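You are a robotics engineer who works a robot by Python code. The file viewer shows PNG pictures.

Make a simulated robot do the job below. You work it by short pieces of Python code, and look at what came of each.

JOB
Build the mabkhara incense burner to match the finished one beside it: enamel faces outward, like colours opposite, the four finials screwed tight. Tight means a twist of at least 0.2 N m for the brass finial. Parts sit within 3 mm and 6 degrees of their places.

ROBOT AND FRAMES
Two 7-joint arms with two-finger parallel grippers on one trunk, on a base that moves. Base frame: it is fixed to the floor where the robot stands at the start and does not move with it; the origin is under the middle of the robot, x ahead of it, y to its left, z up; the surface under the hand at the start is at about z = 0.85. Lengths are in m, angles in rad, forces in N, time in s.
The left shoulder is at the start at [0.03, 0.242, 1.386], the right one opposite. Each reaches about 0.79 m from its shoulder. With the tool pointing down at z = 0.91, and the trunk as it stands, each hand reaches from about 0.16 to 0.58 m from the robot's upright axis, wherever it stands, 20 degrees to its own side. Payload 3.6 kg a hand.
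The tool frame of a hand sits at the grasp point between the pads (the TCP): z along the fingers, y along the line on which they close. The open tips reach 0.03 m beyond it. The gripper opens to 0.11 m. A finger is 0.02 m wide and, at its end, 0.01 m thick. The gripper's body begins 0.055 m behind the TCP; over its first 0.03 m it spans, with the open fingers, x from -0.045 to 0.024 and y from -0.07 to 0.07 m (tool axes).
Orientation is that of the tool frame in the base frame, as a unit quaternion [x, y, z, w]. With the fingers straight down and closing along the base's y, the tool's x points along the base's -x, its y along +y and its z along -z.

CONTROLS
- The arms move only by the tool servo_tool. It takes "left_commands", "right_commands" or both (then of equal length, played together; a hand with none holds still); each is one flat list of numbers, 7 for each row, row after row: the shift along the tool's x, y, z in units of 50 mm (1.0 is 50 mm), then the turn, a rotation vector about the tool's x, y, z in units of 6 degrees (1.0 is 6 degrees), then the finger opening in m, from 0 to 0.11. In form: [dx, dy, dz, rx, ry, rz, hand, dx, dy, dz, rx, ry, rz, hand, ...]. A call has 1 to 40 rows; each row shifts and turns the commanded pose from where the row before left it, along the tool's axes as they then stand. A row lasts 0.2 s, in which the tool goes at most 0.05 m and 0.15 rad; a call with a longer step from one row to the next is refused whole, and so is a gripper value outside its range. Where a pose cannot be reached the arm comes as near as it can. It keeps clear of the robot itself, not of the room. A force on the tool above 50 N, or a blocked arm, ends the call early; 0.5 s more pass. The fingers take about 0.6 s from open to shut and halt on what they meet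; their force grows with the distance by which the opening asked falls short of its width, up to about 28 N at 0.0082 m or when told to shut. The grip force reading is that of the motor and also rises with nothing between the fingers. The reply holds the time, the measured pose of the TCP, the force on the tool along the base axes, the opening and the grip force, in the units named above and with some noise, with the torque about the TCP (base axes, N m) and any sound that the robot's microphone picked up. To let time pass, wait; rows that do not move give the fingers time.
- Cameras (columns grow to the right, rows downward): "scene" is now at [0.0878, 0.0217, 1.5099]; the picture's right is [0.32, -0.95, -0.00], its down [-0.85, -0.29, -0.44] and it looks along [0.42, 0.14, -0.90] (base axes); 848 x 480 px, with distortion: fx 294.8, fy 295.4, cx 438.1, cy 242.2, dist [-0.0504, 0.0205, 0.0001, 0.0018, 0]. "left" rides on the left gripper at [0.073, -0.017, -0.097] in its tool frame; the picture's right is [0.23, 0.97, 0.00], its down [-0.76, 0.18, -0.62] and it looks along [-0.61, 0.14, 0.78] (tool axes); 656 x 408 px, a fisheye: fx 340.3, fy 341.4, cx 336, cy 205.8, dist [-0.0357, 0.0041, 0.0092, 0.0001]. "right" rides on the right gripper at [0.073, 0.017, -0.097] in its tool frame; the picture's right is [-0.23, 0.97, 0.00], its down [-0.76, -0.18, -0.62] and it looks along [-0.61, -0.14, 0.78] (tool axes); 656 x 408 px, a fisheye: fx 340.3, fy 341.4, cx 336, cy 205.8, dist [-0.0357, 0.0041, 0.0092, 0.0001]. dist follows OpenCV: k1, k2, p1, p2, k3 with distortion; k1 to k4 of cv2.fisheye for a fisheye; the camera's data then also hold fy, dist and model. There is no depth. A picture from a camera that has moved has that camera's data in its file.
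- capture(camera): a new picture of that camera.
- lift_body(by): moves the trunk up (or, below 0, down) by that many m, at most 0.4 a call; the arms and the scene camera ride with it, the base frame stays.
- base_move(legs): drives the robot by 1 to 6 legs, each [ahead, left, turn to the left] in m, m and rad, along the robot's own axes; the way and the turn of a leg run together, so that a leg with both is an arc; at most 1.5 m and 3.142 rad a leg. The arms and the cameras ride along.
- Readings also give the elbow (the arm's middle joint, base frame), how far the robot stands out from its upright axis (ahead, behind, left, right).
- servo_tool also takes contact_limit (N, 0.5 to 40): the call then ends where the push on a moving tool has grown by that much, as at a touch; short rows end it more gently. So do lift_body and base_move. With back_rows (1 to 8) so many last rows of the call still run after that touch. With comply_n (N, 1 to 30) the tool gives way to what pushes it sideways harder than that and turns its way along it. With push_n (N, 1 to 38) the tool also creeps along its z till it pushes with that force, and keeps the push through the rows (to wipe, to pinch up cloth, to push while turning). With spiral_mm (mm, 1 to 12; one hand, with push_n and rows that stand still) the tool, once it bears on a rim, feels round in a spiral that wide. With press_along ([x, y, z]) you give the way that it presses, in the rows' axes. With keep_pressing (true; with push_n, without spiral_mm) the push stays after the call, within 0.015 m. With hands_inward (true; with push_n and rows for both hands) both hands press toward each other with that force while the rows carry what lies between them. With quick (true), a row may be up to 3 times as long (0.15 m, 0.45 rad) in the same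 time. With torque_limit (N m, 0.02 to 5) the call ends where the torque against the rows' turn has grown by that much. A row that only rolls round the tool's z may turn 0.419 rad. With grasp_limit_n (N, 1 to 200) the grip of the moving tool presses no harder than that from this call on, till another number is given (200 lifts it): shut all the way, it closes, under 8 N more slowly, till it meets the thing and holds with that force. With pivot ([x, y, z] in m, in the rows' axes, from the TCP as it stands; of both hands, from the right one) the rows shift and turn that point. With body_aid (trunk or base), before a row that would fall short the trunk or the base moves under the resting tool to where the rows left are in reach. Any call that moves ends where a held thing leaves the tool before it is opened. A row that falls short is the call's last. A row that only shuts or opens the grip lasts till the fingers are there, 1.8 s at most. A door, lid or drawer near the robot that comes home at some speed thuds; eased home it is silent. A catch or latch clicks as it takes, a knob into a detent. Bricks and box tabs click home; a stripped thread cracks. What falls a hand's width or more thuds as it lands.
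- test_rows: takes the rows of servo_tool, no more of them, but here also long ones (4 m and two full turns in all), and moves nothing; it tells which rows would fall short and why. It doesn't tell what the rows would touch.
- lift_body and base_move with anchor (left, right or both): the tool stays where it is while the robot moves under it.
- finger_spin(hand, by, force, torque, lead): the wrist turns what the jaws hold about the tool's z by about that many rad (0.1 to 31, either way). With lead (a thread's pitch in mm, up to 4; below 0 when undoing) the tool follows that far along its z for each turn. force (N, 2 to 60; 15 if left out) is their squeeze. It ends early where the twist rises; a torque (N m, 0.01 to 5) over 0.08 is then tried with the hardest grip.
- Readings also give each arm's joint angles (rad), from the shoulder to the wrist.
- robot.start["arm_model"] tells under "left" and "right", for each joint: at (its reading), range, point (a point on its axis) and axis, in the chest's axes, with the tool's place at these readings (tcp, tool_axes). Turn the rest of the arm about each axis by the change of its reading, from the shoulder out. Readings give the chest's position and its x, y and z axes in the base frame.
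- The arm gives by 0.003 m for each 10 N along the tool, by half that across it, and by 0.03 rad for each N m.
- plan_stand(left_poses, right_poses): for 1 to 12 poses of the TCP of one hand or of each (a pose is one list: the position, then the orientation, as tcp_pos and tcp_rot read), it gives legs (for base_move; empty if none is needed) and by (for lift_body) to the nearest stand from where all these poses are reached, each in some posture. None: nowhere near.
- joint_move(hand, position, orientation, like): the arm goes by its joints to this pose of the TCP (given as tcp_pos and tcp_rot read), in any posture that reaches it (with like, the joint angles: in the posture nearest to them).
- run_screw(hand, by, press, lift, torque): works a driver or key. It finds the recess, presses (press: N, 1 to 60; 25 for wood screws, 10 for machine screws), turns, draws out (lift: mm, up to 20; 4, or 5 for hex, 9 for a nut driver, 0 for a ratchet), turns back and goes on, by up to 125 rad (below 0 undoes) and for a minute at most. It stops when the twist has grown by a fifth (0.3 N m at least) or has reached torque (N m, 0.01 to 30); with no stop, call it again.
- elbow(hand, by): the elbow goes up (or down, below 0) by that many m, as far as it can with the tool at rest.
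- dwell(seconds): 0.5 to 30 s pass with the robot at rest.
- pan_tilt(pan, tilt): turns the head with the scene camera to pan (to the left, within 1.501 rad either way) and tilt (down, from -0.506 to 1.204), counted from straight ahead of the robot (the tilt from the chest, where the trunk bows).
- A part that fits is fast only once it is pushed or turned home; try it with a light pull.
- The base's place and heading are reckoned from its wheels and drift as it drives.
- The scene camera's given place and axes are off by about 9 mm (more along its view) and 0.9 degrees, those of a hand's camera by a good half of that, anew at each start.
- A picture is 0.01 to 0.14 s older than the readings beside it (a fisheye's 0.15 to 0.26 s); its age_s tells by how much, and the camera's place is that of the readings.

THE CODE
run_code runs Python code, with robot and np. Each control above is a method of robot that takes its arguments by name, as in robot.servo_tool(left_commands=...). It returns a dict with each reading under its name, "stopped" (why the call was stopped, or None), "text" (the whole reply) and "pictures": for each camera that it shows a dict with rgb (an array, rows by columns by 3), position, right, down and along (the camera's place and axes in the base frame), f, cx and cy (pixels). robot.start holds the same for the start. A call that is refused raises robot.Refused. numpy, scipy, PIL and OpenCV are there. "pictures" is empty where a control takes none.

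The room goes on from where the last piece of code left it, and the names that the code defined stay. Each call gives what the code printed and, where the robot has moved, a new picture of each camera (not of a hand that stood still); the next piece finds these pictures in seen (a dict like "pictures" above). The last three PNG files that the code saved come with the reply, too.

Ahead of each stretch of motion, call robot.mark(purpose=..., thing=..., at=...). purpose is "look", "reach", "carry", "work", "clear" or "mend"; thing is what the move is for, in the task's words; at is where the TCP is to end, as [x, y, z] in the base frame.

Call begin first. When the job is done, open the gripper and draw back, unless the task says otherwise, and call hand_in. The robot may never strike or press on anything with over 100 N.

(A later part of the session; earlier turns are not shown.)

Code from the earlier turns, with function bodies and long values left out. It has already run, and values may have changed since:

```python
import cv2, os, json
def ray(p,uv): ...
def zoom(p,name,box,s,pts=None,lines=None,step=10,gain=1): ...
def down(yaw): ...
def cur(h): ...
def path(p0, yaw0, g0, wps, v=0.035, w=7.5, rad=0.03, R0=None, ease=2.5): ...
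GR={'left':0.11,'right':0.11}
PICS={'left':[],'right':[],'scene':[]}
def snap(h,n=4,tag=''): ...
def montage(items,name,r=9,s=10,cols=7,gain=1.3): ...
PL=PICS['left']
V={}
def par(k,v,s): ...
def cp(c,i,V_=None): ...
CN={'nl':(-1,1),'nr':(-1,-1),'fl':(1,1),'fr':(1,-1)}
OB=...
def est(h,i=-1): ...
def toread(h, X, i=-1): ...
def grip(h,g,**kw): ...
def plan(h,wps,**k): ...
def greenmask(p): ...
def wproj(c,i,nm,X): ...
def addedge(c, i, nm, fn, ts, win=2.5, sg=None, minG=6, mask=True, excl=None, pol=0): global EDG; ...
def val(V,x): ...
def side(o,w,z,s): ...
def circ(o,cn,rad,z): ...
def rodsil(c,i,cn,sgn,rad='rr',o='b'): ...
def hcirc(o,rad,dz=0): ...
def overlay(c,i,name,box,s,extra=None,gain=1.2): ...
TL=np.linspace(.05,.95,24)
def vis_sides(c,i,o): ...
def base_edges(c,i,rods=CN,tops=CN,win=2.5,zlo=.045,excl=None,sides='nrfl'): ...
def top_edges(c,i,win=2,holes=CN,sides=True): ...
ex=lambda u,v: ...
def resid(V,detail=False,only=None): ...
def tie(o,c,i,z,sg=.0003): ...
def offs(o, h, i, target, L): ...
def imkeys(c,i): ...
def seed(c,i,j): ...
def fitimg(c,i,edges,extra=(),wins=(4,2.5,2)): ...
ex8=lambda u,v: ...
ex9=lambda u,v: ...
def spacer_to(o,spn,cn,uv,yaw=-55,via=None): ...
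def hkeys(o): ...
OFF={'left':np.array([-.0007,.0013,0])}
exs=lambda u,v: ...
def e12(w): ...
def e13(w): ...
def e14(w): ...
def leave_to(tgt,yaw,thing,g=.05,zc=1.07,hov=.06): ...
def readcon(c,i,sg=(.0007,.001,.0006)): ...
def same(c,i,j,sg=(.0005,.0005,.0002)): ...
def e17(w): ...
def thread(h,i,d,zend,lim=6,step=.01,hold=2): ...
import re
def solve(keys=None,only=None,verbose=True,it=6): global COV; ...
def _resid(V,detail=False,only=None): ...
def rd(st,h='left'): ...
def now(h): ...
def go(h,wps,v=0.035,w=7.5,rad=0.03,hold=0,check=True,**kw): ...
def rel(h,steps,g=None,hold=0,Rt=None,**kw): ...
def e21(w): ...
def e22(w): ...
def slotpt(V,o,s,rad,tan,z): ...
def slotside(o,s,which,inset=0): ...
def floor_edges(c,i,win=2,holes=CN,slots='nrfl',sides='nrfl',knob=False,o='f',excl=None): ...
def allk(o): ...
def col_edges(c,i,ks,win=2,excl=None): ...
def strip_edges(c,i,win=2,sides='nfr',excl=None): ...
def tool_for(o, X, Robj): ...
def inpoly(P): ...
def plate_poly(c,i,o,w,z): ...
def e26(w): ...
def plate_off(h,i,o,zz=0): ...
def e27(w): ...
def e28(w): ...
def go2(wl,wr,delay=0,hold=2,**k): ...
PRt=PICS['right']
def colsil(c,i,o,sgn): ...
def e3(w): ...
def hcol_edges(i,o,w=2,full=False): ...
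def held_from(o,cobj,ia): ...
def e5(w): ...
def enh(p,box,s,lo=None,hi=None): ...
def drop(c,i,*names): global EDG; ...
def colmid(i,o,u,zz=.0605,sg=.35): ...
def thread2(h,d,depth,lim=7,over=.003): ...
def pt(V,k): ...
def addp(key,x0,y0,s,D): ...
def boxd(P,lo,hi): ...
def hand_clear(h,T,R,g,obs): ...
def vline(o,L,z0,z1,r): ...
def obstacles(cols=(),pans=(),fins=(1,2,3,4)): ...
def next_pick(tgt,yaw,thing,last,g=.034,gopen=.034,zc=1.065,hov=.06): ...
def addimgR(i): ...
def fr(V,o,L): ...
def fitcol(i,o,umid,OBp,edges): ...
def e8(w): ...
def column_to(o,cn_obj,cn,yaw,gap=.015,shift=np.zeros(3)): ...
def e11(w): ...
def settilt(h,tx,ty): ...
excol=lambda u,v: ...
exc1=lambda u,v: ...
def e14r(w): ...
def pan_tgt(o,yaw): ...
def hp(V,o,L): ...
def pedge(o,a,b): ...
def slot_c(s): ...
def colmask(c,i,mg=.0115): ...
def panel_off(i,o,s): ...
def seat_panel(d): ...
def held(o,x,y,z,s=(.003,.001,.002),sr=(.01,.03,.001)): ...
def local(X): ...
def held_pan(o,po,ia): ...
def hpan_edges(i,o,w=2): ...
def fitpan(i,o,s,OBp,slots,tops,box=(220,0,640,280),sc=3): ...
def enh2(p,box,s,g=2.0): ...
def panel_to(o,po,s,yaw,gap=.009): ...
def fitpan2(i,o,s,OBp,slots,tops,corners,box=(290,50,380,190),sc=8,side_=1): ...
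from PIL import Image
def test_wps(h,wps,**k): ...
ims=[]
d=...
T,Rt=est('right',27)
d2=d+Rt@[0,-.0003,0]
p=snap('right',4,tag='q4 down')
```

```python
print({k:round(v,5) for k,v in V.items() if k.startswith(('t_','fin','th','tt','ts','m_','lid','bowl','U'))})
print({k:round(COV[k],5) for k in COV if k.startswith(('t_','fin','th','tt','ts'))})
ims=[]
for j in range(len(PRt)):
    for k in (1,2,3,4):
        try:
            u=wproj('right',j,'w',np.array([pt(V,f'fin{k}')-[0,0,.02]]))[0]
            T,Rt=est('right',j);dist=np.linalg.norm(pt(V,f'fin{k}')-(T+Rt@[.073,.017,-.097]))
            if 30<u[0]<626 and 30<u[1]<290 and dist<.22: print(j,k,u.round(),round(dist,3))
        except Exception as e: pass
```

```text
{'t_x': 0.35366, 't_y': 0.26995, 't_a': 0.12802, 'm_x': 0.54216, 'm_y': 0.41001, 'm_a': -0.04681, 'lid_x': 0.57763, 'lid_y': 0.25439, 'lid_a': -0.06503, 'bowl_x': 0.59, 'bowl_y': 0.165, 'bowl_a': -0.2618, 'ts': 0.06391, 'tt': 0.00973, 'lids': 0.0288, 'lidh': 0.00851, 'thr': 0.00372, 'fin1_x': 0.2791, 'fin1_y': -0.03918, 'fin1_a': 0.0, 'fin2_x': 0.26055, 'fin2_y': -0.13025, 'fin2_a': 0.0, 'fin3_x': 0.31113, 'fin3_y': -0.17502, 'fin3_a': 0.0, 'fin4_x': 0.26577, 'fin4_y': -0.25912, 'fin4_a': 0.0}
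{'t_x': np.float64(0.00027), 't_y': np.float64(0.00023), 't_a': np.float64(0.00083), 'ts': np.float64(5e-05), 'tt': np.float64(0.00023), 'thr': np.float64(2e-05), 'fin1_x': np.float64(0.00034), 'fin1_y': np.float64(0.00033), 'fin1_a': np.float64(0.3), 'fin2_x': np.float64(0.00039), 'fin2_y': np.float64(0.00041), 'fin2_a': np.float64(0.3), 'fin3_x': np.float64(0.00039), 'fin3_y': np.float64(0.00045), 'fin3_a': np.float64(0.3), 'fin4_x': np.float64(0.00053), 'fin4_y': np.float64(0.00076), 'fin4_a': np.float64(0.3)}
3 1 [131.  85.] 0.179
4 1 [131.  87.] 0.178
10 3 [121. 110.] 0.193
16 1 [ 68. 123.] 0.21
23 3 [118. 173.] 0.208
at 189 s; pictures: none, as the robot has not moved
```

```python
ims=[]
for j,k in ((3,1),(10,3),(16,1),(23,3),(26,3)):
    u=wproj('right',j,'w',np.array([pt(V,f'fin{k}')-[0,0,.025]]))[0].round().astype(int)
    x0=max(0,u[0]-40);y0=u[1]-40
    zoom(PRt[j],'t.png',(x0,y0,x0+80,y0+80),6,step=20,gain=1.3);ims.append(np.array(Image.open('t.png')))
Image.fromarray(np.vstack([np.hstack(ims[:3]),np.hstack(ims[3:]+[ims[0]*0])])).save('a.png')
print([(i,p['tag']) for i,p in enumerate(PL)])
print(V.get('finh'),V.get('fh'),[k for k in V if not re.match(r'(left|right|scene)#',k)][:200])
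```

```text
[(0, 'start'), (1, 'A'), (2, 'hover sp1'), (3, 'at sp1'), (4, 'at sp1b'), (5, 'gripped sp1'), (6, 'over nl'), (7, 'over nl still'), (8, 'on nl'), (9, 'down nl'), (10, 'at sp2'), (11, 'gripped s2'), (12, 'over fr'), (13, 'down fr'), (14, 'down fr'), (15, 'at sp3'), (16, 'gripped s3'), (17, 'over nr'), (18, 'down nr'), (19, 'at sp4'), (20, 'gripped s4'), (21, 'over fl'), (22, 'down fl'), (23, 'down fl'), (24, 'at floor'), (25, 'gripped floor'), (26, 'floor over rods'), (27, 'floor near tips'), (28, 'floor down'), (29, 'floor down')]
None None ['left_t0', 'left_r0', 'left_t1', 'left_r1', 'left_t2', 'left_r2', 'right_t0', 'right_r0', 'right_t1', 'right_r1', 'right_t2', 'right_r2', 'scene_t0', 'scene_r0', 'scene_t1', 'scene_r1', 'scene_t2', 'scene_r2', 'z0', 'b_x', 'b_y', 'b_a', 't_x', 't_y', 't_a', 'f_x', 'f_y', 'f_a', 'm_x', 'm_y', 'm_a', 'lid_x', 'lid_y', 'lid_a', 'bowl_x', 'bowl_y', 'bowl_a', 'sp1_x', 'sp1_y', 'sp1_a', 'sp2_x', 'sp2_y', 'sp2_a', 'sp3_x', 'sp3_y', 'sp3_a', 'sp4_x', 'sp4_y', 'sp4_a', 'a', 'ts', 'tt', 'tq', 'fs', 'ft', 'bs', 'bh1', 'bs2', 'bh2', 'rh', 'sph', 'mth', 'mfh', 'lids', 'lidh', 'fw', 'fz', 'fg', 'sp1b_x', 'sp1b_y', 'sp1b_a', 'rr', 'rtr', 'spr', 'spb', 'thr', 'fhr', 's1_X', 's1_Y', 's1_Z', 's1_r0', 's1_r1', 's1_r2', 's2_X', 's2_Y', 's2_Z', 's2_r0', 's2_r1', 's2_r2', 's2b_X', 's2b_Y', 's2b_Z', 's2b_r0', 's2b_r1', 's2b_r2', 's2c_X', 's2c_Y', 's2c_Z', 's2c_r0', 's2c_r1', 's2c_r2', 's3_X', 's3_Y', 's3_Z', 's3_r0', 's3_r1', 's3_r2', 'left_ro0', 'left_ro1', 'left_ro2', 'right_ro0', 'right_ro1', 'right_ro2', 's4_X', 's4_Y', 's4_Z', 's4_r0', 's4_r1', 's4_r2', 'sl', 'so', 'si', 'sh', 'sw', 'kr', 'kh', 'Hf_X', 'Hf_Y', 'Hf_Z', 'Hf_r0', 'Hf_r1', 'Hf_r2', 'ch', 'cr', 'cb', 'fnh', 'c1_x', 'c1_y', 'c1_a', 'c2_x', 'c2_y', 'c2_a', 'c3_x', 'c3_y', 'c3_a',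 'c4_x', 'c4_y', 'c4_a', 'fin1_x', 'fin1_y', 'fin1_a', 'fin2_x', 'fin2_y', 'fin2_a', 'fin3_x', 'fin3_y', 'fin3_a', 'fin4_x', 'fin4_y', 'fin4_a', 'strip_x', 'strip_y', 'strip_a', 'stl', 'stw', 'sth', 'F_x', 'F_y', 'F_a', 'Fz', 'cr2', 'cr3', 'cr4', 'k1_X', 'k1_Y', 'k1_Z', 'k1_r0', 'k1_r1', 'k1_r2', 'p1_x', 'p1_y', 'p1_a', 'p2_x', 'p2_y', 'p2_a', 'p3_x', 'p3_y', 'p3_a', 'p4_x', 'p4_y', 'p4_a', 'pw', 'pth', 'ph', 'c3_z', 'c4_z', 'c3_tx', 'k2_X', 'k2_Y', 'k2_Z']
at 189 s; pictures: t.png, a.png
```

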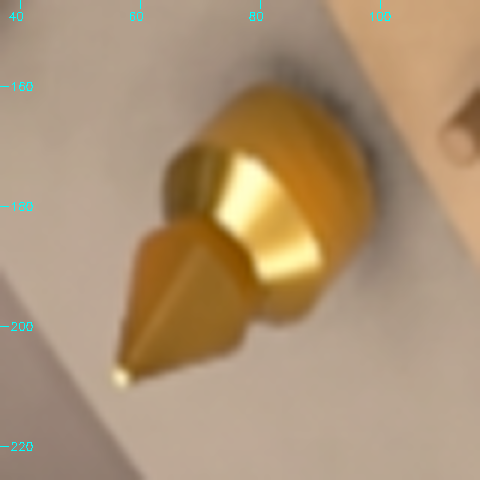

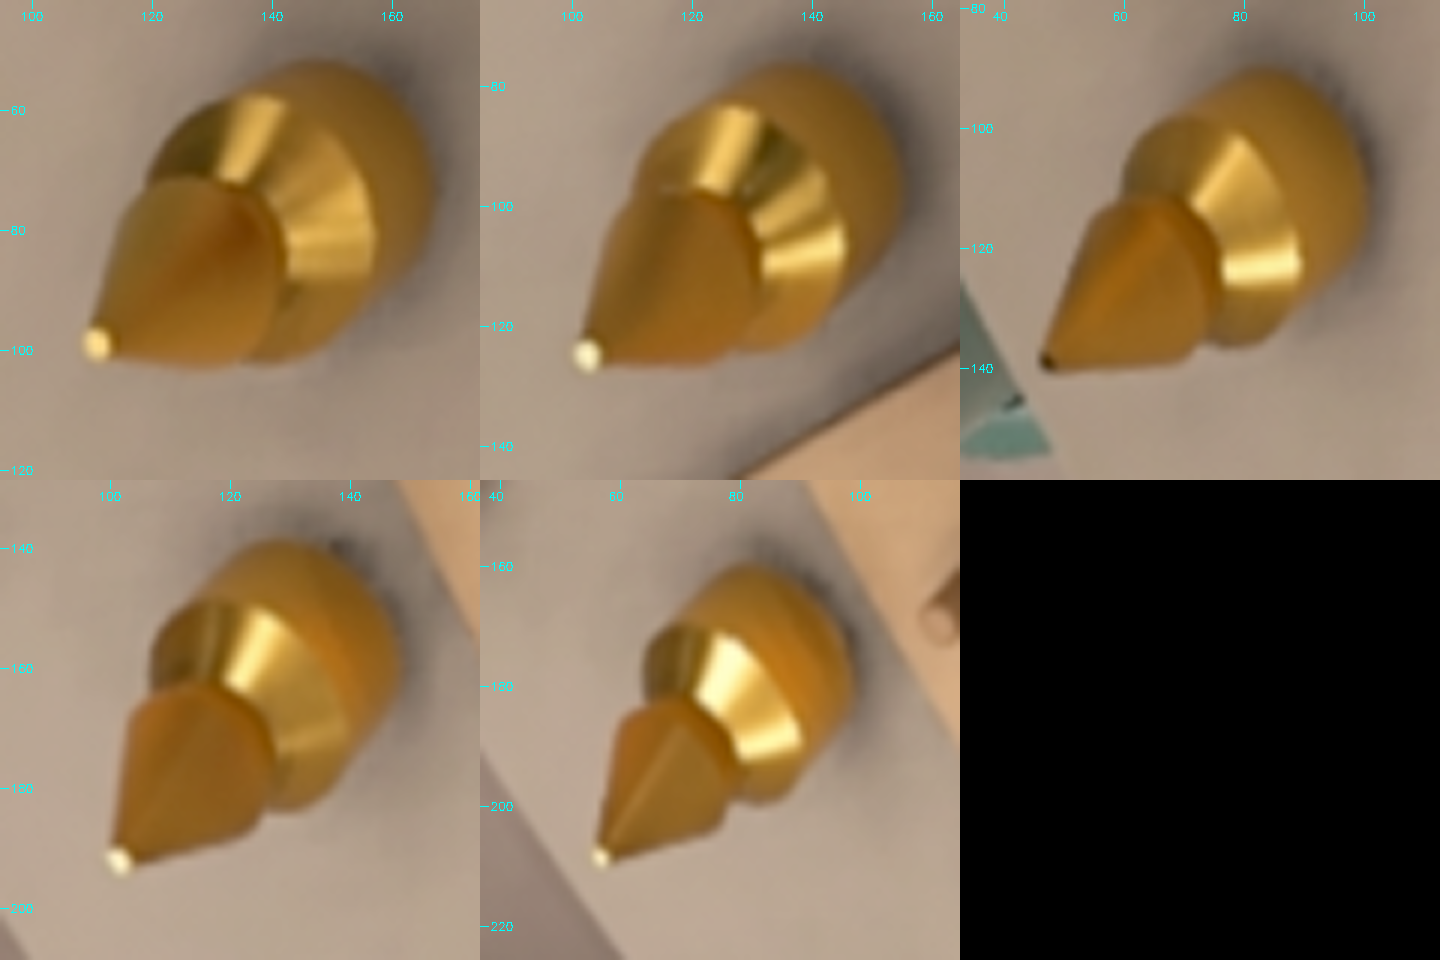

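```python
print(V['fnh'])
def sil(c,j,u0,rad=42,thr=None,up=4):
    p=PICS[c][j];im=p['rgb'].astype(np.float32)
    x0=int(max(0,u0[0]-rad));y0=int(max(0,u0[1]-rad));x1=int(min(656,u0[0]+rad));y1=int(min(408,u0[1]+rad))
    w=cv2.resize(im[y0:y1,x0:x1],None,fx=up,fy=up,interpolation=cv2.INTER_CUBIC)
    s=(w[...,0]-w[...,2])/(w[...,0]+8)
    m=((s>(thr or .46))|(w.min(2)>200)).astype(np.uint8)
    m=cv2.morphologyEx(m,cv2.MORPH_CLOSE,np.ones((9,9),np.uint8))
    cs,_=cv2.findContours(m,cv2.RETR_EXTERNAL,cv2.CHAIN_APPROX_NONE)
    q=((u0[0]-x0+.5)*up,(u0[1]-y0+.5)*up)
    c_=max(cs,key=lambda c:cv2.pointPolygonTest(c,q,True))
    return (c_[::6,0,:]+.5)/up-.5+[x0,y0]
SIL={}
ims=[]
for j,k in ((3,1),(10,3),(16,1),(23,3),(26,3),(26,4)):
    u=wproj('right',j,'w',np.array([pt(V,f'fin{k}')-[0,0,.025]]))[0]
    SIL[j,k]=sil('right',j,u)
    u=u.round().astype(int);x0=max(0,u[0]-40);y0=u[1]-40
    zoom(PRt[j],'t.png',(x0,y0,x0+80,y0+80),6,step=20,gain=1.3,lines=[SIL[j,k]]);ims.append(np.array(Image.open('t.png')))
Image.fromarray(np.vstack([np.hstack(ims[:3]),np.hstack(ims[3:])])).save('a.png')
```

```text
0.04176813158322195
at 189 s; pictures: t.png, a.png
```

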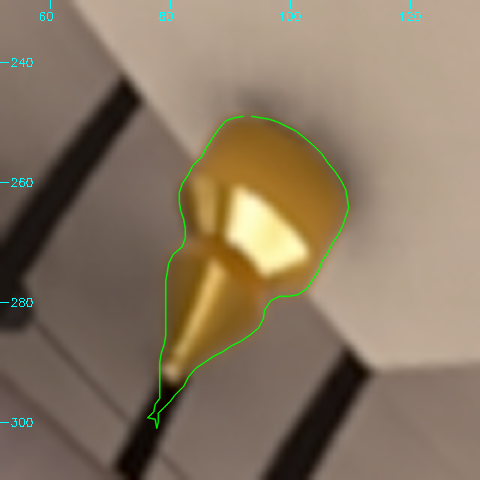

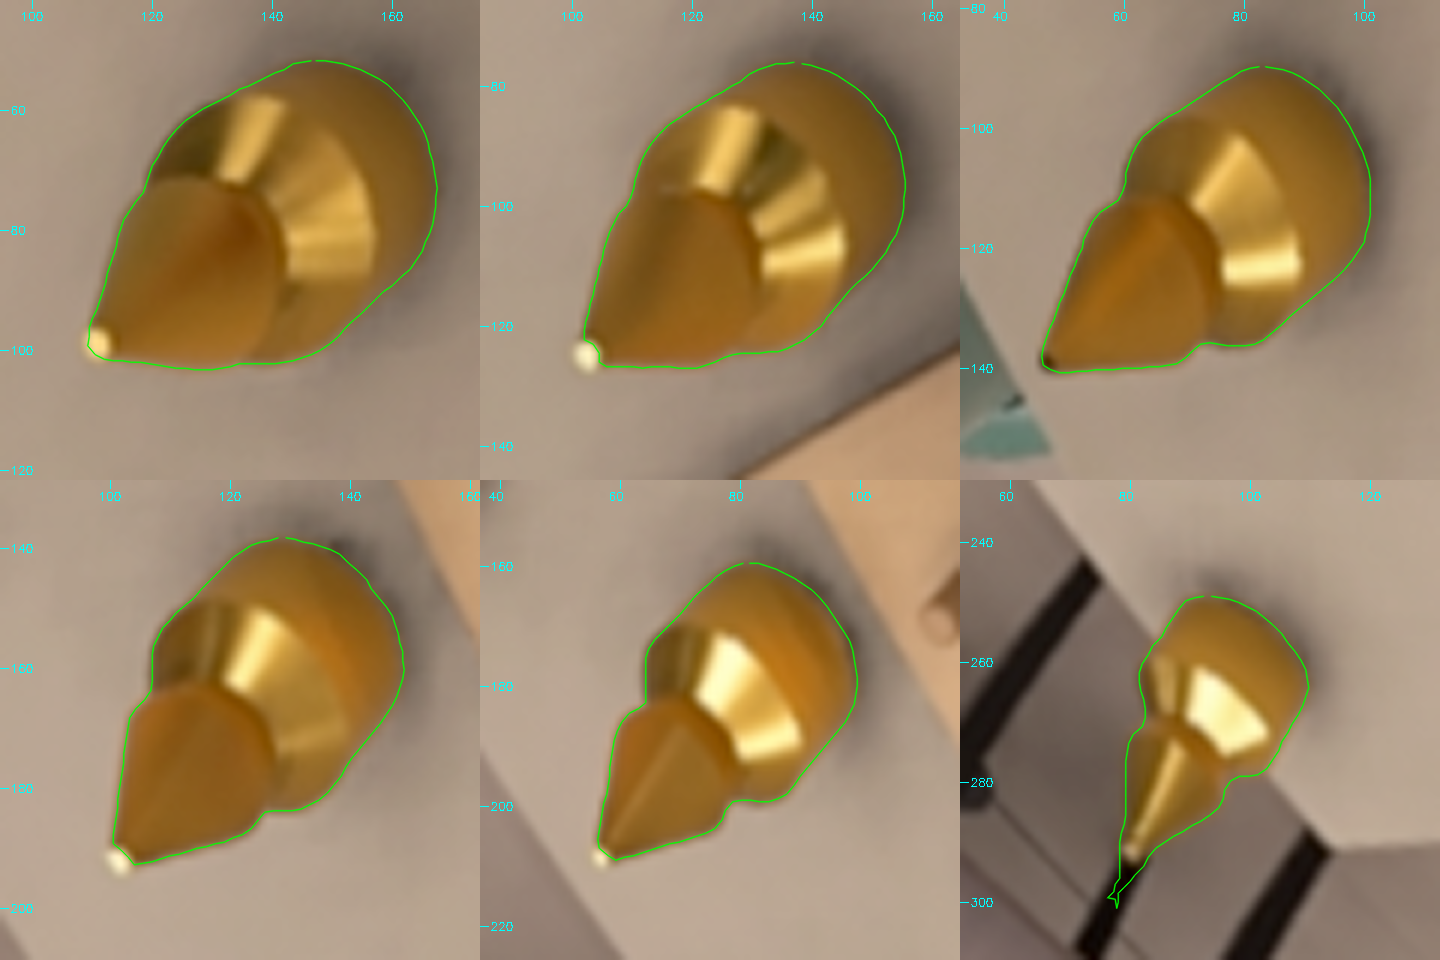

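```python
from scipy.optimize import least_squares
keys_=[k for k in SIL if k!=(26,4)]
RAY={k:(cp('right',k[0])['position'],ray(cp('right',k[0]),SIL[k])) for k in keys_}
ZS=np.linspace(0,1,12)
def prof_pts(q):
    r0,r1,z1,r2,z2,r3,z3,r4,z4,r5,H=q
    P=np.array([[r0,0],[r1,z1],[r2,z2],[r3,z3],[r4,z4],[r5,H]])
    return np.vstack([P[a]+(P[a+1]-P[a])*ZS[:,None] for a in range(5)])
def res(x):
    S=prof_pts(x[:11]);out=[]
    for n,k in enumerate(keys_):
        C,v=RAY[k];c=np.array([V[f'fin{k[1]}_x'],V[f'fin{k[1]}_y']])+x[11+2*n:13+2*n]/1000
        t=(V['z0']+S[:,1][None]/1000-C[2])/v[:,2:3]
        rho=np.hypot(C[0]+v[:,:1]*t-c[0],C[1]+v[:,1:2]*t-c[1])*1000
        out.append((rho-S[:,0]).min(1)/.2)
    out.append(x[11:]/.7);out.append((x[:11]-x0[:11])/3)
    return np.concatenate(out)
x0=np.r_[11,12,3,11,15,5,20,7,27,1,42,np.zeros(2*len(keys_))]
s=least_squares(res,x0,loss='soft_l1');print(s.x.round(2),np.std(s.fun));FP=s.x[:11]
ims=[]
for n,(j,k) in enumerate(keys_):
    c=np.array([V[f'fin{k}_x'],V[f'fin{k}_y']])+s.x[11+2*n:13+2*n]/1000
    th=np.linspace(0,2*np.pi,60)
    L=[wproj('right',j,'w',np.c_[c[0]+r*np.cos(th)/1000,c[1]+r*np.sin(th)/1000,np.full(60,V['z0']+z/1000)]) for r,z in [(FP[0],0)]+list(FP[1:].reshape(-1,2))]
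    u=wproj('right',j,'w',np.array([pt(V,f'fin{k}')-[0,0,.025]]))[0].round().astype(int);x0_=max(0,u[0]-40);y0=u[1]-40
    zoom(PRt[j],'t.png',(x0_,y0,x0_+80,y0+80),6,step=20,gain=1.3,lines=L);ims.append(np.array(Image.open('t.png')))
Image.fromarray(np.vstack([np.hstack(ims[:3]),np.hstack(ims[3:]+[ims[0]*0])])).save('a.png')
```

```text
[10.55 12.45  1.69 12.76 15.22  7.19 19.58  8.71 26.48  0.85 41.9   0.18  0.38 -0.26  0.53 -0.25  0.26  0.07  0.64 -0.7   0.45] 0.8478190702407302
at 189 s; pictures: t.png, a.png
```

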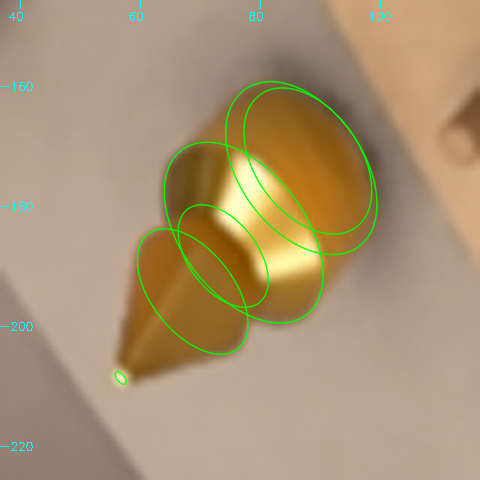

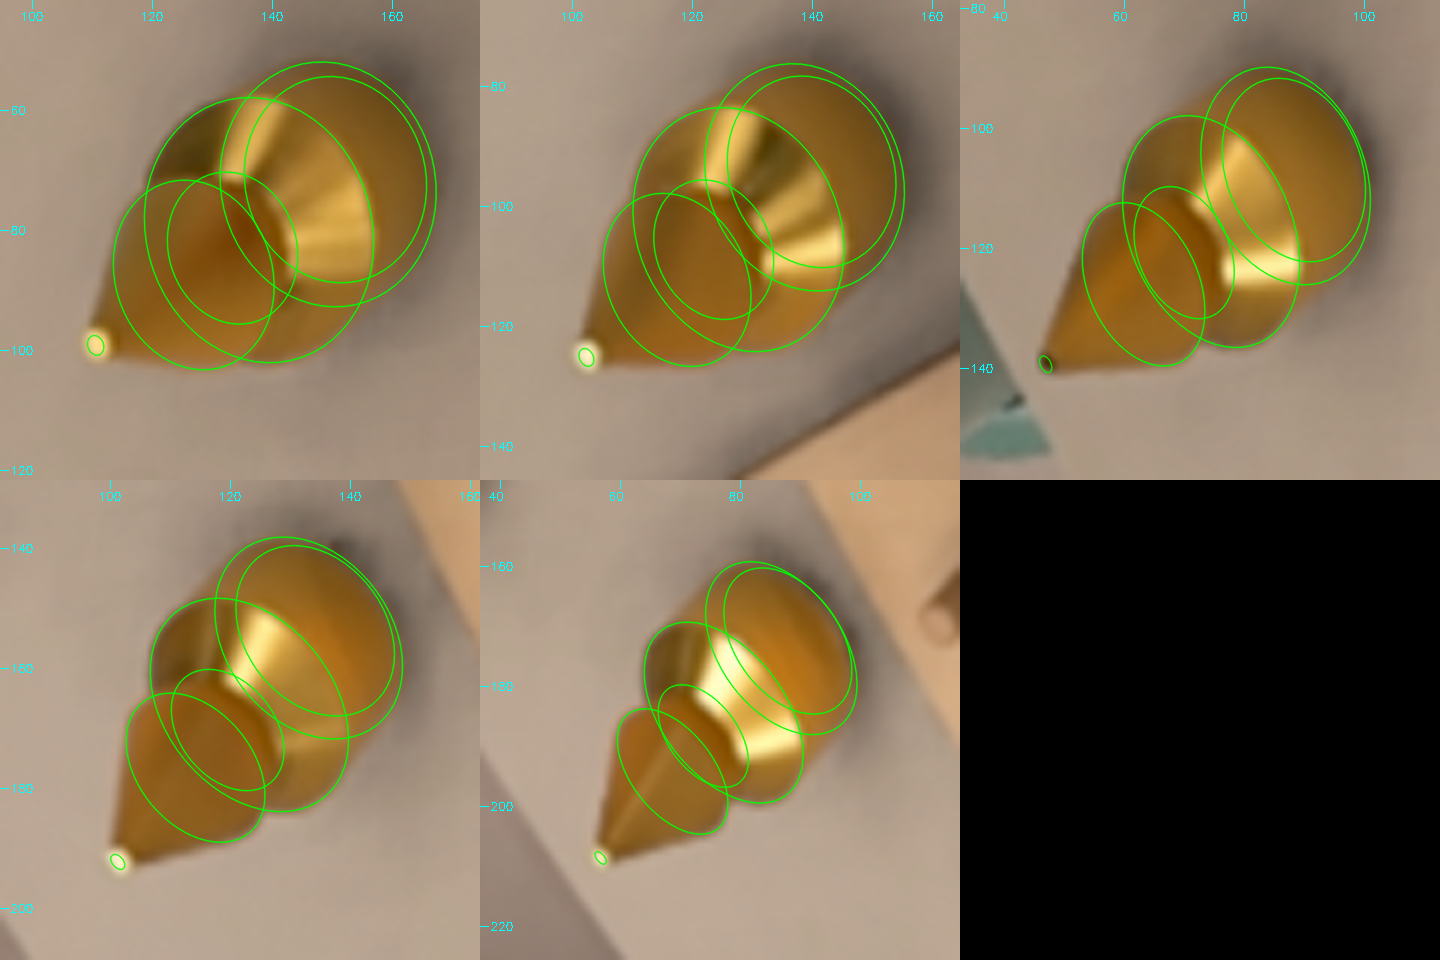

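```python
print({k:round(V[k],4) for k in('bs','bh1','bs2','bh2','fs','ft','Fz','ch')})
def burner_obs(top=False,fins=(1,2,3,4),on=()):
    O=obstacles(fins=fins)
    for k,s in CN.items(): O['col'+k]=vline('b',np.array(s)*V['a'],.07,.146,.010)
    O['base']=(np.vstack([side('b','bs','bh1',s)(V,np.linspace(0,1,40)) for s in'nrfl']),0)
    O['pans']=(np.vstack([slotside('F',s,'o',1)(V,np.linspace(0,1,30)) for s in'nrfl'])*[1,1,0]+[0,0,.994],0)
    if top: O['top']=(np.vstack([side('b','ts','tt',s)(V,np.linspace(0,1,40))+[0,0,dz] for s in'nrfl' for dz in(.137,.146)]),0)
    for k in on: O['F'+k]=vline('b',np.array(CN[k])*V['a'],.155,.19,.0125)
    return O
def path_clear(h,wps,O,**k):
    p,R,y=now(h);seq=path(p,y,GR[h],wps,R0=R,**k);best={}
    for q,Q,g in seq:
        for d,nm,b in hand_clear(h,q,Q,g,O)[:4]:
            if (nm,b) not in best or d<best[nm,b]: best[nm,b]=d
    return [(round(d*1000,1),)+k for k,d in sorted(best.items(),key=lambda x:x[1])[:7]]
def fin_tgt(k,up=0): return np.array([V[f'fin{k}_x'],V[f'fin{k}_y'],V['z0']+.033+up])+OFF['right']
p0=cur('right')[0];tg=fin_tgt(1,.012)
wr=[(np.r_[p0[:2],1.078],-262.7,.028),(np.r_[tg[:2],1.078],-262.7,.044),(tg,-262.7,.044)]
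GR0=GR['right'];GR['right']=.028
print(path_clear('right',wr+[(fin_tgt(1),-262.7,.044)],burner_obs(fins=(2,3,4)),rad=.03));GR['right']=GR0
print(hand_clear('right',fin_tgt(1),down(-262.7),.044,burner_obs(fins=(2,3,4)))[:5])
print(robot.test_rows(right_commands=plan('right',wr+[(fin_tgt(1),-262.7,.044)]))['text'])
for yw in (7.3,-20,-40):
    w=wr+[(np.r_[tg[:2]+[0,-.01],1.0],-262.7,0),(np.array([.30,-.11,1.09]),yw,0),(np.array([.292,.039,1.08]),yw,0),(np.array([.292,.039,1.04]),yw,0),(np.array([.292,.039,1.04]),-262,0)]
    print(yw,test_wps('right',w))
```

```text
{'bs': 0.0746, 'bh1': 0.0094, 'bs2': 0.062, 'bh2': 0.0398, 'fs': 0.0619, 'ft': 0.0076, 'Fz': 0.066, 'ch': 0.0722}
[(np.float64(10.0), 'pans', 'tip-'), (np.float64(12.0), 'pans', 'fin-'), (np.float64(18.0), 'pans', 'tip+'), (np.float64(18.7), 'colnr', 'upper'), (np.float64(19.1), 'pans', 'fin+'), (np.float64(20.6), 'floor', 'body'), (np.float64(20.7), 'colnr', 'body')]
[(np.float64(0.01870536412124748), 'colnr', 'upper'), (np.float64(0.02062145325817383), 'floor', 'body'), (np.float64(0.02070536412124748), 'colnr', 'body'), (np.float64(0.02497462608864527), 'pans', 'upper'), (np.float64(0.025477584907942042), 'slots', 'body')]
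every row is in reach
7.3 (29, 'every row is in reach')
-20 (26, 'every row is in reach')
-40 (25, 'every row is in reach')
at 189 s; pictures: scene
```

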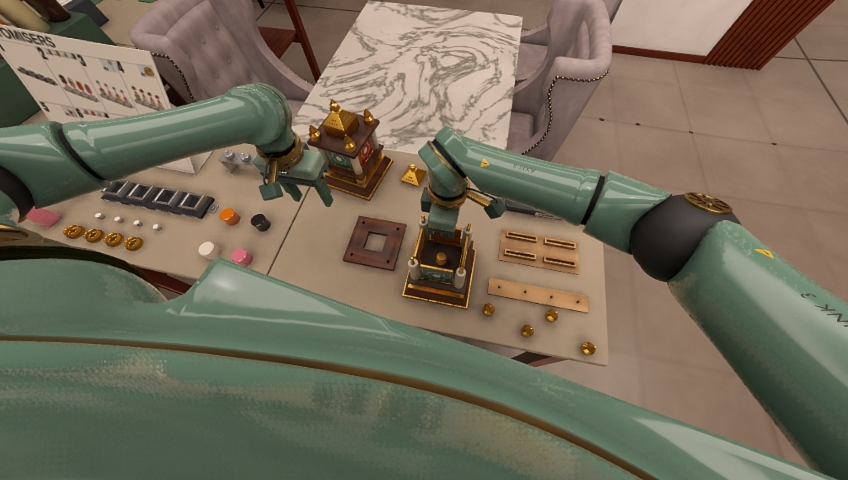

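```python
robot.mark(purpose='clear',thing='teal enamel panel',at=[float(p0[0]),float(p0[1]),1.07])
grip('right',.028)
robot.mark(purpose='reach',thing='brass finial',at=list(map(float,fin_tgt(1))))
r=go('right',wr,hold=2,rad=.03)
p=snap('right',6,tag='hover fin1');i=len(PRt)-1
zoom(p,'a.png',(260,90,420,250),6,step=10,gain=1.2);zoom(p,'b.png',(0,0,656,408),2,step=50,gain=1.2)
```

```text
t 189.8 stop None | pos [0.3753, 0.096, 0.9988] F [0.5, -0.1, -0.2] T [0.01, 0.0, 0.01] w 0.028 gf 0.0 j7 2.335
    ['left_mean force: [-0.15, 0.14, 0.13]', 'right_mean force: [0.05, 0.15, -0.07]', "right joints allow a turn about the tool's z of: [0.873, -5.585]"]
t 193.1 stop None | pos [0.2792, -0.0378, 0.8949] F [0.5, 0.6, 0.8] T [0.01, 0.0, 0.0] w 0.0444 gf 0.2 j7 2.557
    ['left_mean force: [-0.3, 0.4, -0.06]', 'right_mean force: [0.38, 0.29, -0.24]', "right joints allow a turn about the tool's z of: [0.524, -6.283]"]
right 29 hover fin1 camTCP [ 0.2793 -0.0363  0.895 ] read-cam mm [-0.0609 -1.5154 -0.1475] yaw 97.25 tilt [0.1863 0.2465]
at 193 s; pictures: scene, right, a.png, b.png
```

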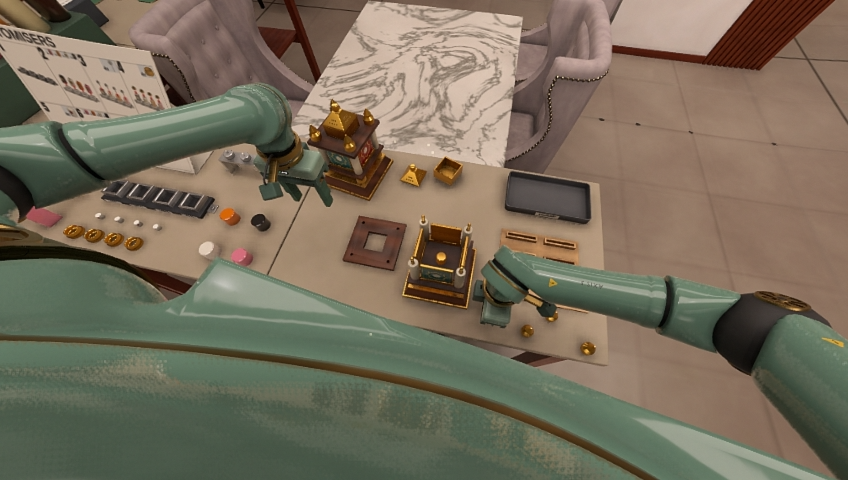

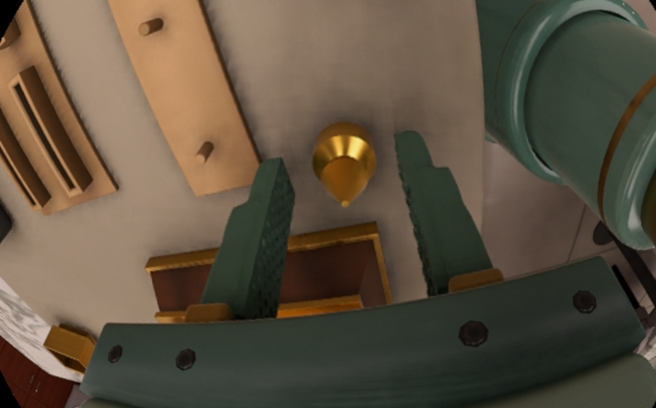

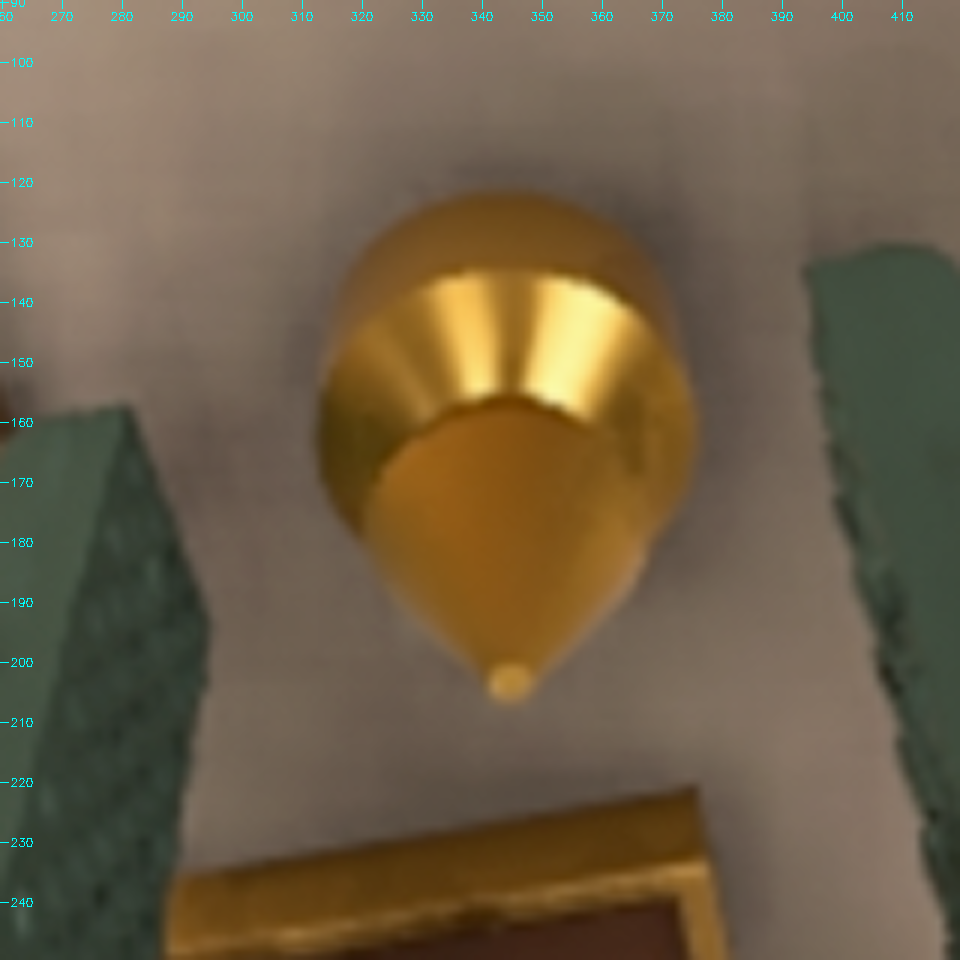

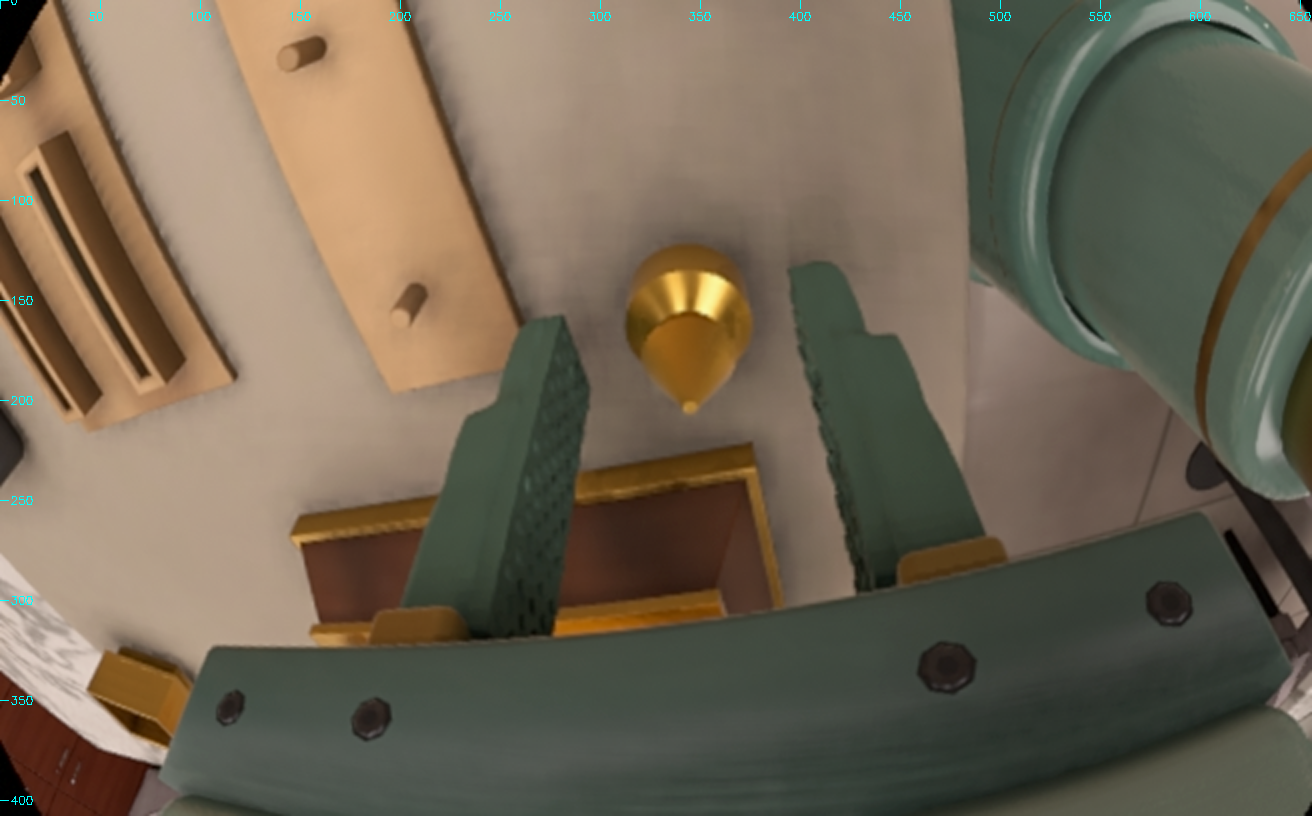

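```python
par('fnr',.0126,.0003);par('fnz',.0152,.0005);par('fnz0',.001,.0007);par('fnr0',.0125,.0003);par('fnt',.0012,.0003)
def fin_edges(c,i,k,win=2.5):
    o=f'fin{k}';C=cp(c,i)['position'];a=np.arctan2(C[1]-V[o+'_y'],C[0]-V[o+'_x'])-V[o+'_a']
    addedge(c,i,o+'sh',circ(o,None,'fnr','fnz'),a+np.radians(np.linspace(-115,115,30)),win,sg=.25)
    addedge(c,i,o+'lo',circ(o,None,'fnr0','fnz0'),a+np.radians(np.linspace(-75,75,20)),win,sg=.35)
    addedge(c,i,o+'tip',circ(o,None,'fnt','fnh'),np.linspace(0,2*np.pi,12,endpoint=False),min(win,2),sg=.25,minG=3)
def fin_off(c,i,k):
    T,Rt=est(c,i);X=fr(V,f'fin{k}',[0,0,0])[0];L=Rt.T@(X-T);print('finial base in tool',L*1000,'world',(X-T)*1000);return X-T,L
i=29;addimgR(i)
OB[('right',i)]={'fin1':(344.7,203.5),'strip_fl':(196.3,196.3),'b1_nr':(377.5,233.3),'b1_fr':(145.7,268.5)}
for k,u in OB[('right',i)].items(): print(k,u,wproj('right',i,'w',np.atleast_2d(pt(V,k))))
solve(imkeys('right',i),only={('right',i)})
def e(w):
    fin_edges('right',i,1,w)
    addedge('right',i,'b1r',side('b','bs','bh1','r'),TL,min(w,2));addedge('right',i,'b1n',side('b','bs','bh1','n'),TL,min(w,2));addedge('right',i,'b0r',side('b','bs',0,'r'),TL,min(w,2))
fitimg('right',i,e,extra=['fin1_x','fin1_y','fnr','fnz','fnz0','fnr0','fnt'],wins=(3,2,2))
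overlay('right',i,'a.png',(260,90,420,290),6);d,L=fin_off('right',i,1);resid(V,True,only={('right',i)})
```

```text
fin1 (344.7, 203.5) [[341.6708 198.4895]]
strip_fl (196.3, 196.3) [[194.2878 192.3727]]
b1_nr (377.5, 233.3) [[375.1425 231.5453]]
b1_fr (145.7, 268.5) [[142.7093 266.236 ]]
rms 0.9 med 0.7 prior chi2 2.5
rms 0.84 med 0.32 prior chi2 3.5
rms 0.79 med 0.29 prior chi2 3.6
right#29_t0=1.23±0.16  right#29_t1=-0.97±0.30  right#29_t2=-0.08±0.30  right#29_r0=0.05±0.11  right#29_r1=-0.04±0.08  right#29_r2=-0.03±0.08  fin1_x=279.56±0.15  fin1_y=-38.03±0.19  fnr=12.93±0.07  fnz=15.35±0.22  fnz0=1.67±0.45  fnr0=12.59±0.15  fnt=1.25±0.05
T [280.491  -37.2529 894.9682] read-T [-1.291  -0.5471 -0.0682]
finial base in tool [ 0.8545  1.2264 44.259 ] world [ -0.936   -0.7749 -44.2676]
at 193 s; pictures: a.png
```

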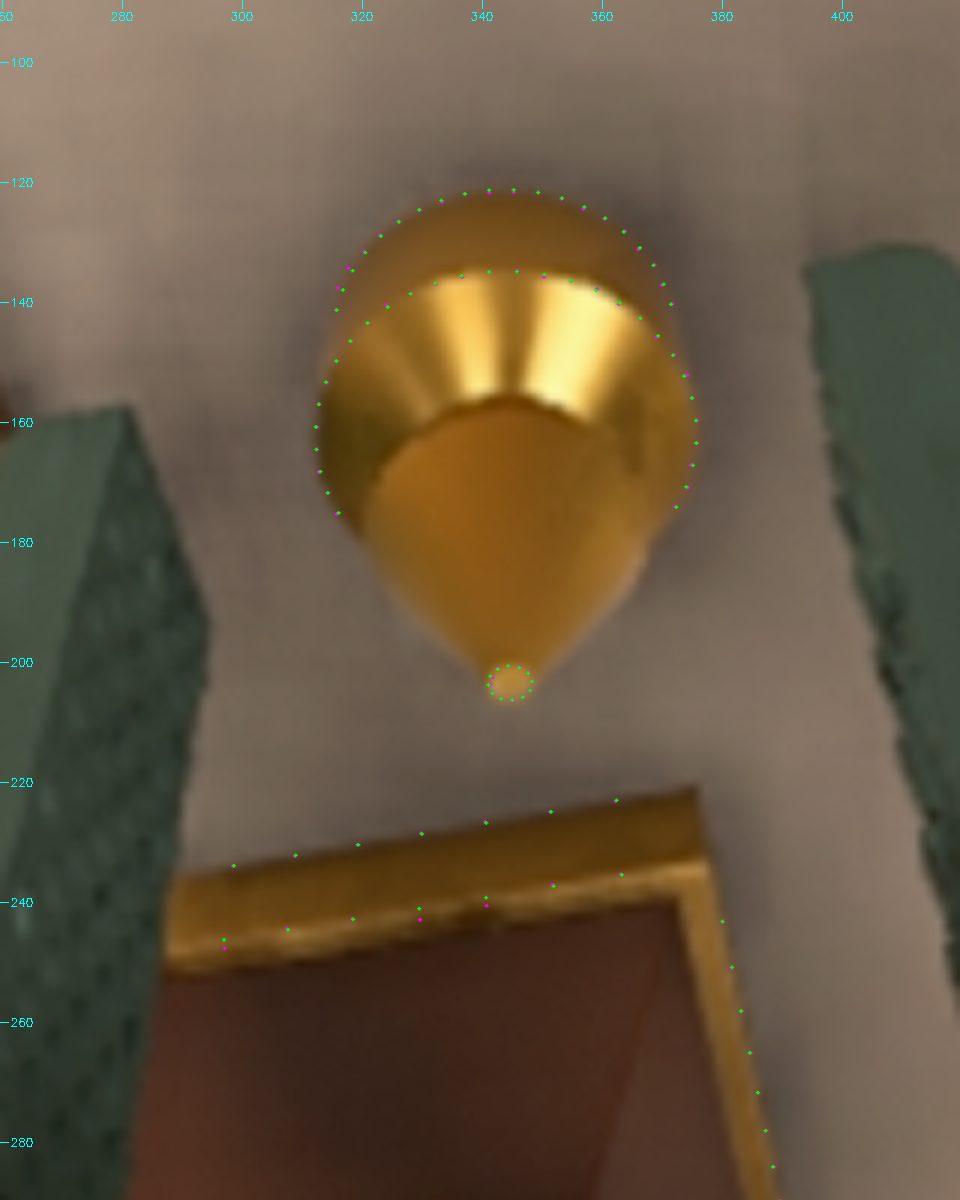

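```python
dz=d[2]+.033
r=rel('right',[[d[0]*.6,d[1]*.6,dz*.6],[d[0]*.4,d[1]*.4,dz*.4]],g=.036)
r=grip('right',0.0)
p=snap('right',6,tag='gripped fin1');i=len(PRt)-1
zoom(p,'a.png',(260,90,420,270),6,step=10,gain=1.2)
```

```text
t 193.8 stop None | pos [0.2781, -0.0385, 0.8833] F [0.4, -0.1, -0.5] T [-0.02, 0.02, 0.01] w 0.0362 gf 0.1 j7 2.553
    ["right joints allow a turn about the tool's z of: [0.524, -6.283]"]
t 194.4 stop None | pos [0.2784, -0.0385, 0.8833] F [1.4, -1.0, 0.8] T [0.01, -0.05, -0.05] w 0.0245 gf 27.6 j7 2.553
    ['left_mean force: [0.27, 0.17, -0.06]', 'right_mean force: [0.42, -0.39, 0.55]', "right joints allow a turn about the tool's z of: [0.524, -6.283]"]
right 30 gripped fin1 camTCP [ 0.2787 -0.0388  0.8838] read-cam mm [-0.3253  0.2583 -0.5374] yaw 97.22 tilt [0.2572 0.3835]
at 194 s; pictures: scene, right, a.png
```

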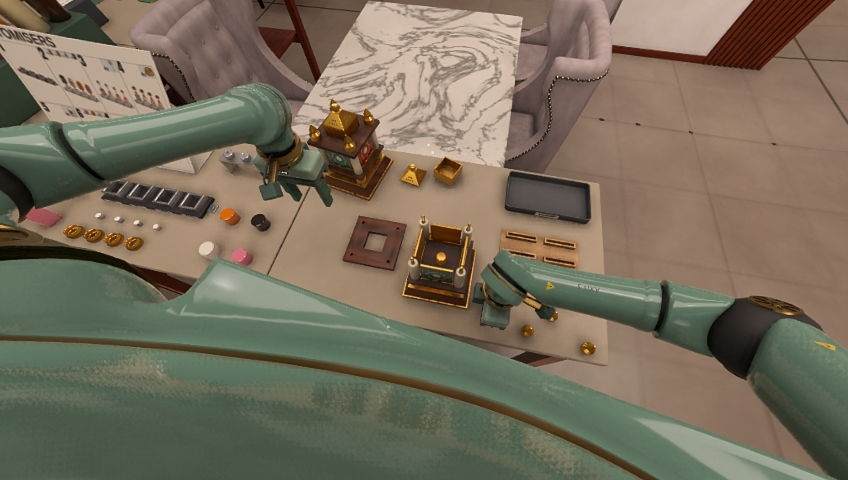

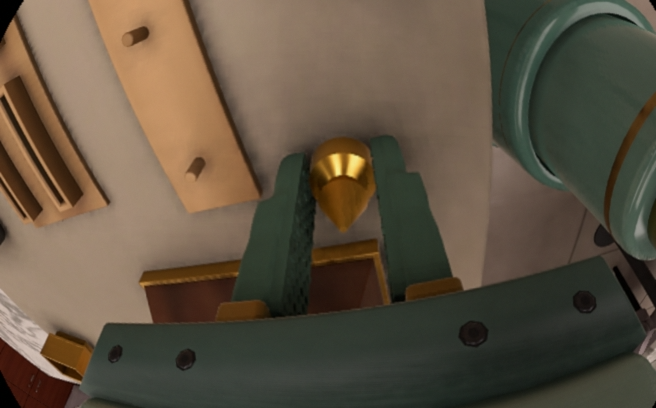

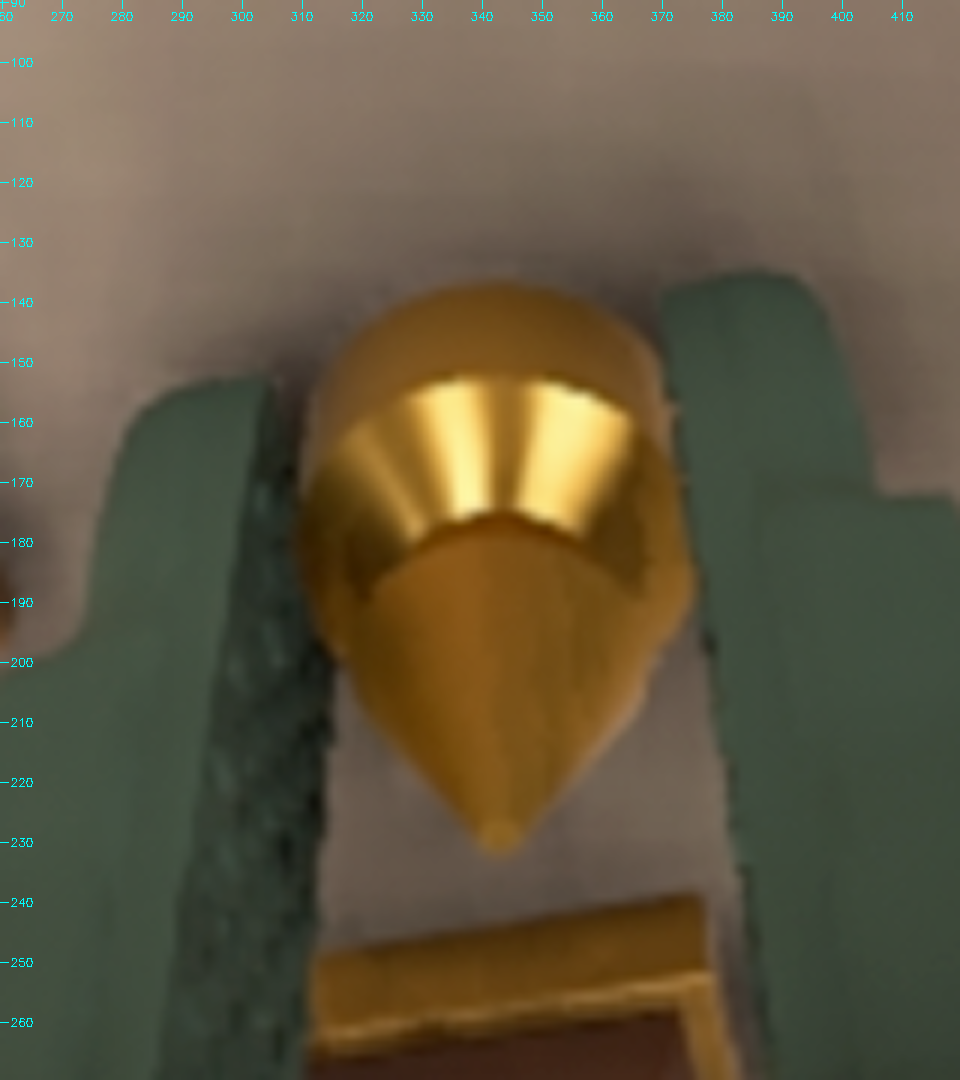

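```python
def hfin_edges(c,i,o,win=2):
    a=np.arctan2(.017,.073)
    addedge(c,i,o+'sh',hcirc(o,'fnr',lambda V:-V['fnz']) if False else hcircn(o,'fnr','fnz'),a+np.radians(np.linspace(-70,70,24)),win,sg=.25)
    addedge(c,i,o+'lo',hcircn(o,'fnr0','fnz0'),a+np.radians(np.linspace(-55,55,16)),win,sg=.35)
    addedge(c,i,o+'tip',hcircn(o,'fnt','fnh'),np.linspace(0,2*np.pi,12,endpoint=False),min(win,2),sg=.25,minG=3)
def hcircn(o,rad,z):
    def f(V,t): return hp(V,o,np.c_[V[rad]*np.cos(t),V[rad]*np.sin(t),np.full(len(t),-V[z])])
    return f
i=30;addimgR(i)
OB[('right',i)]={'fin1':(343,229.3),'strip_fl':(188.5,213),'strip_nl':(261.5,203),'b1_nr':(378.3,251.3),'b1_fr':(139,283.5)}
solve(imkeys('right',i)+['fin1_x','fin1_y'],only={('right',i),('right',29)})
def e(w):
    fin_edges('right',i,1,w);addedge('right',i,'b0r',side('b','bs',0,'r'),TL,min(w,2))
fitimg('right',i,e,extra=['fin1_x','fin1_y'],wins=(2,2))
d,L=fin_off('right',i,1);overlay('right',i,'a.png',(260,90,420,290),6)
HF1=L.copy()
tl=fr(V,'t',[0,.0441,0])[0]+[0,0,.0315]+OFF['left'];ty=np.degrees(V['t_a']);print(tl,ty)
p0=cur('right')[0]
wr=[(np.r_[p0[:2]+[0,-.002],.93],-262.7,0),(np.array([.282,-.07,1.02]),-250,0),(np.array([.30,-.11,1.07]),-20,0)]
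wl=[(np.r_[tl[:2],.96],ty,.056),(tl+[0,0,.012],ty,.056)]
print(path_clear('right',wr,burner_obs(fins=(2,3,4)),w=8.5,rad=.02),len(plan('right',wr,w=8.5,rad=.02))//7)
print(path_clear('left',wl,burner_obs(),w=8.5,rad=.02))
```

```text
rms 1.33 med 0.3 prior chi2 2.9
rms 1.75 med 0.46 prior chi2 0.7
rms 1.73 med 0.41 prior chi2 0.6
right#30_t0=0.89±0.22  right#30_t1=-0.19±0.29  right#30_t2=-0.12±0.19  right#30_r0=0.01±0.10  right#30_r1=0.06±0.08  right#30_r2=0.01±0.09  fin1_x=279.46±0.22  fin1_y=-38.17±0.21
T [279.6148 -38.9473 883.7174] read-T [-1.2148  0.4473 -0.4174]
finial base in tool [-0.5835  0.1943 33.0207] world [ -0.1506   0.7807 -33.0168]
[0.3473 0.315  0.8822] 7.33478678264351
[(np.float64(19.1), 'colnr', 'upper'), (np.float64(21.1), 'colnr', 'body'), (np.float64(25.4), 'pans', 'upper'), (np.float64(26.1), 'rodnr', 'upper'), (np.float64(35.0), 'pans', 'body'), (np.float64(35.5), 'rodnr', 'body'), (np.float64(78.8), 'colnr', 'fin-')] 33
[(np.float64(91.9), 'floor', 'body'), (np.float64(94.3), 'colfl', 'body'), (np.float64(94.3), 'colfl', 'upper'), (np.float64(100.0), 'slots', 'body'), (np.float64(100.8), 'pans', 'upper'), (np.float64(100.8), 'pans', 'body'), (np.float64(101.3), 'rodfl', 'body')]
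at 194 s; pictures: a.png
```

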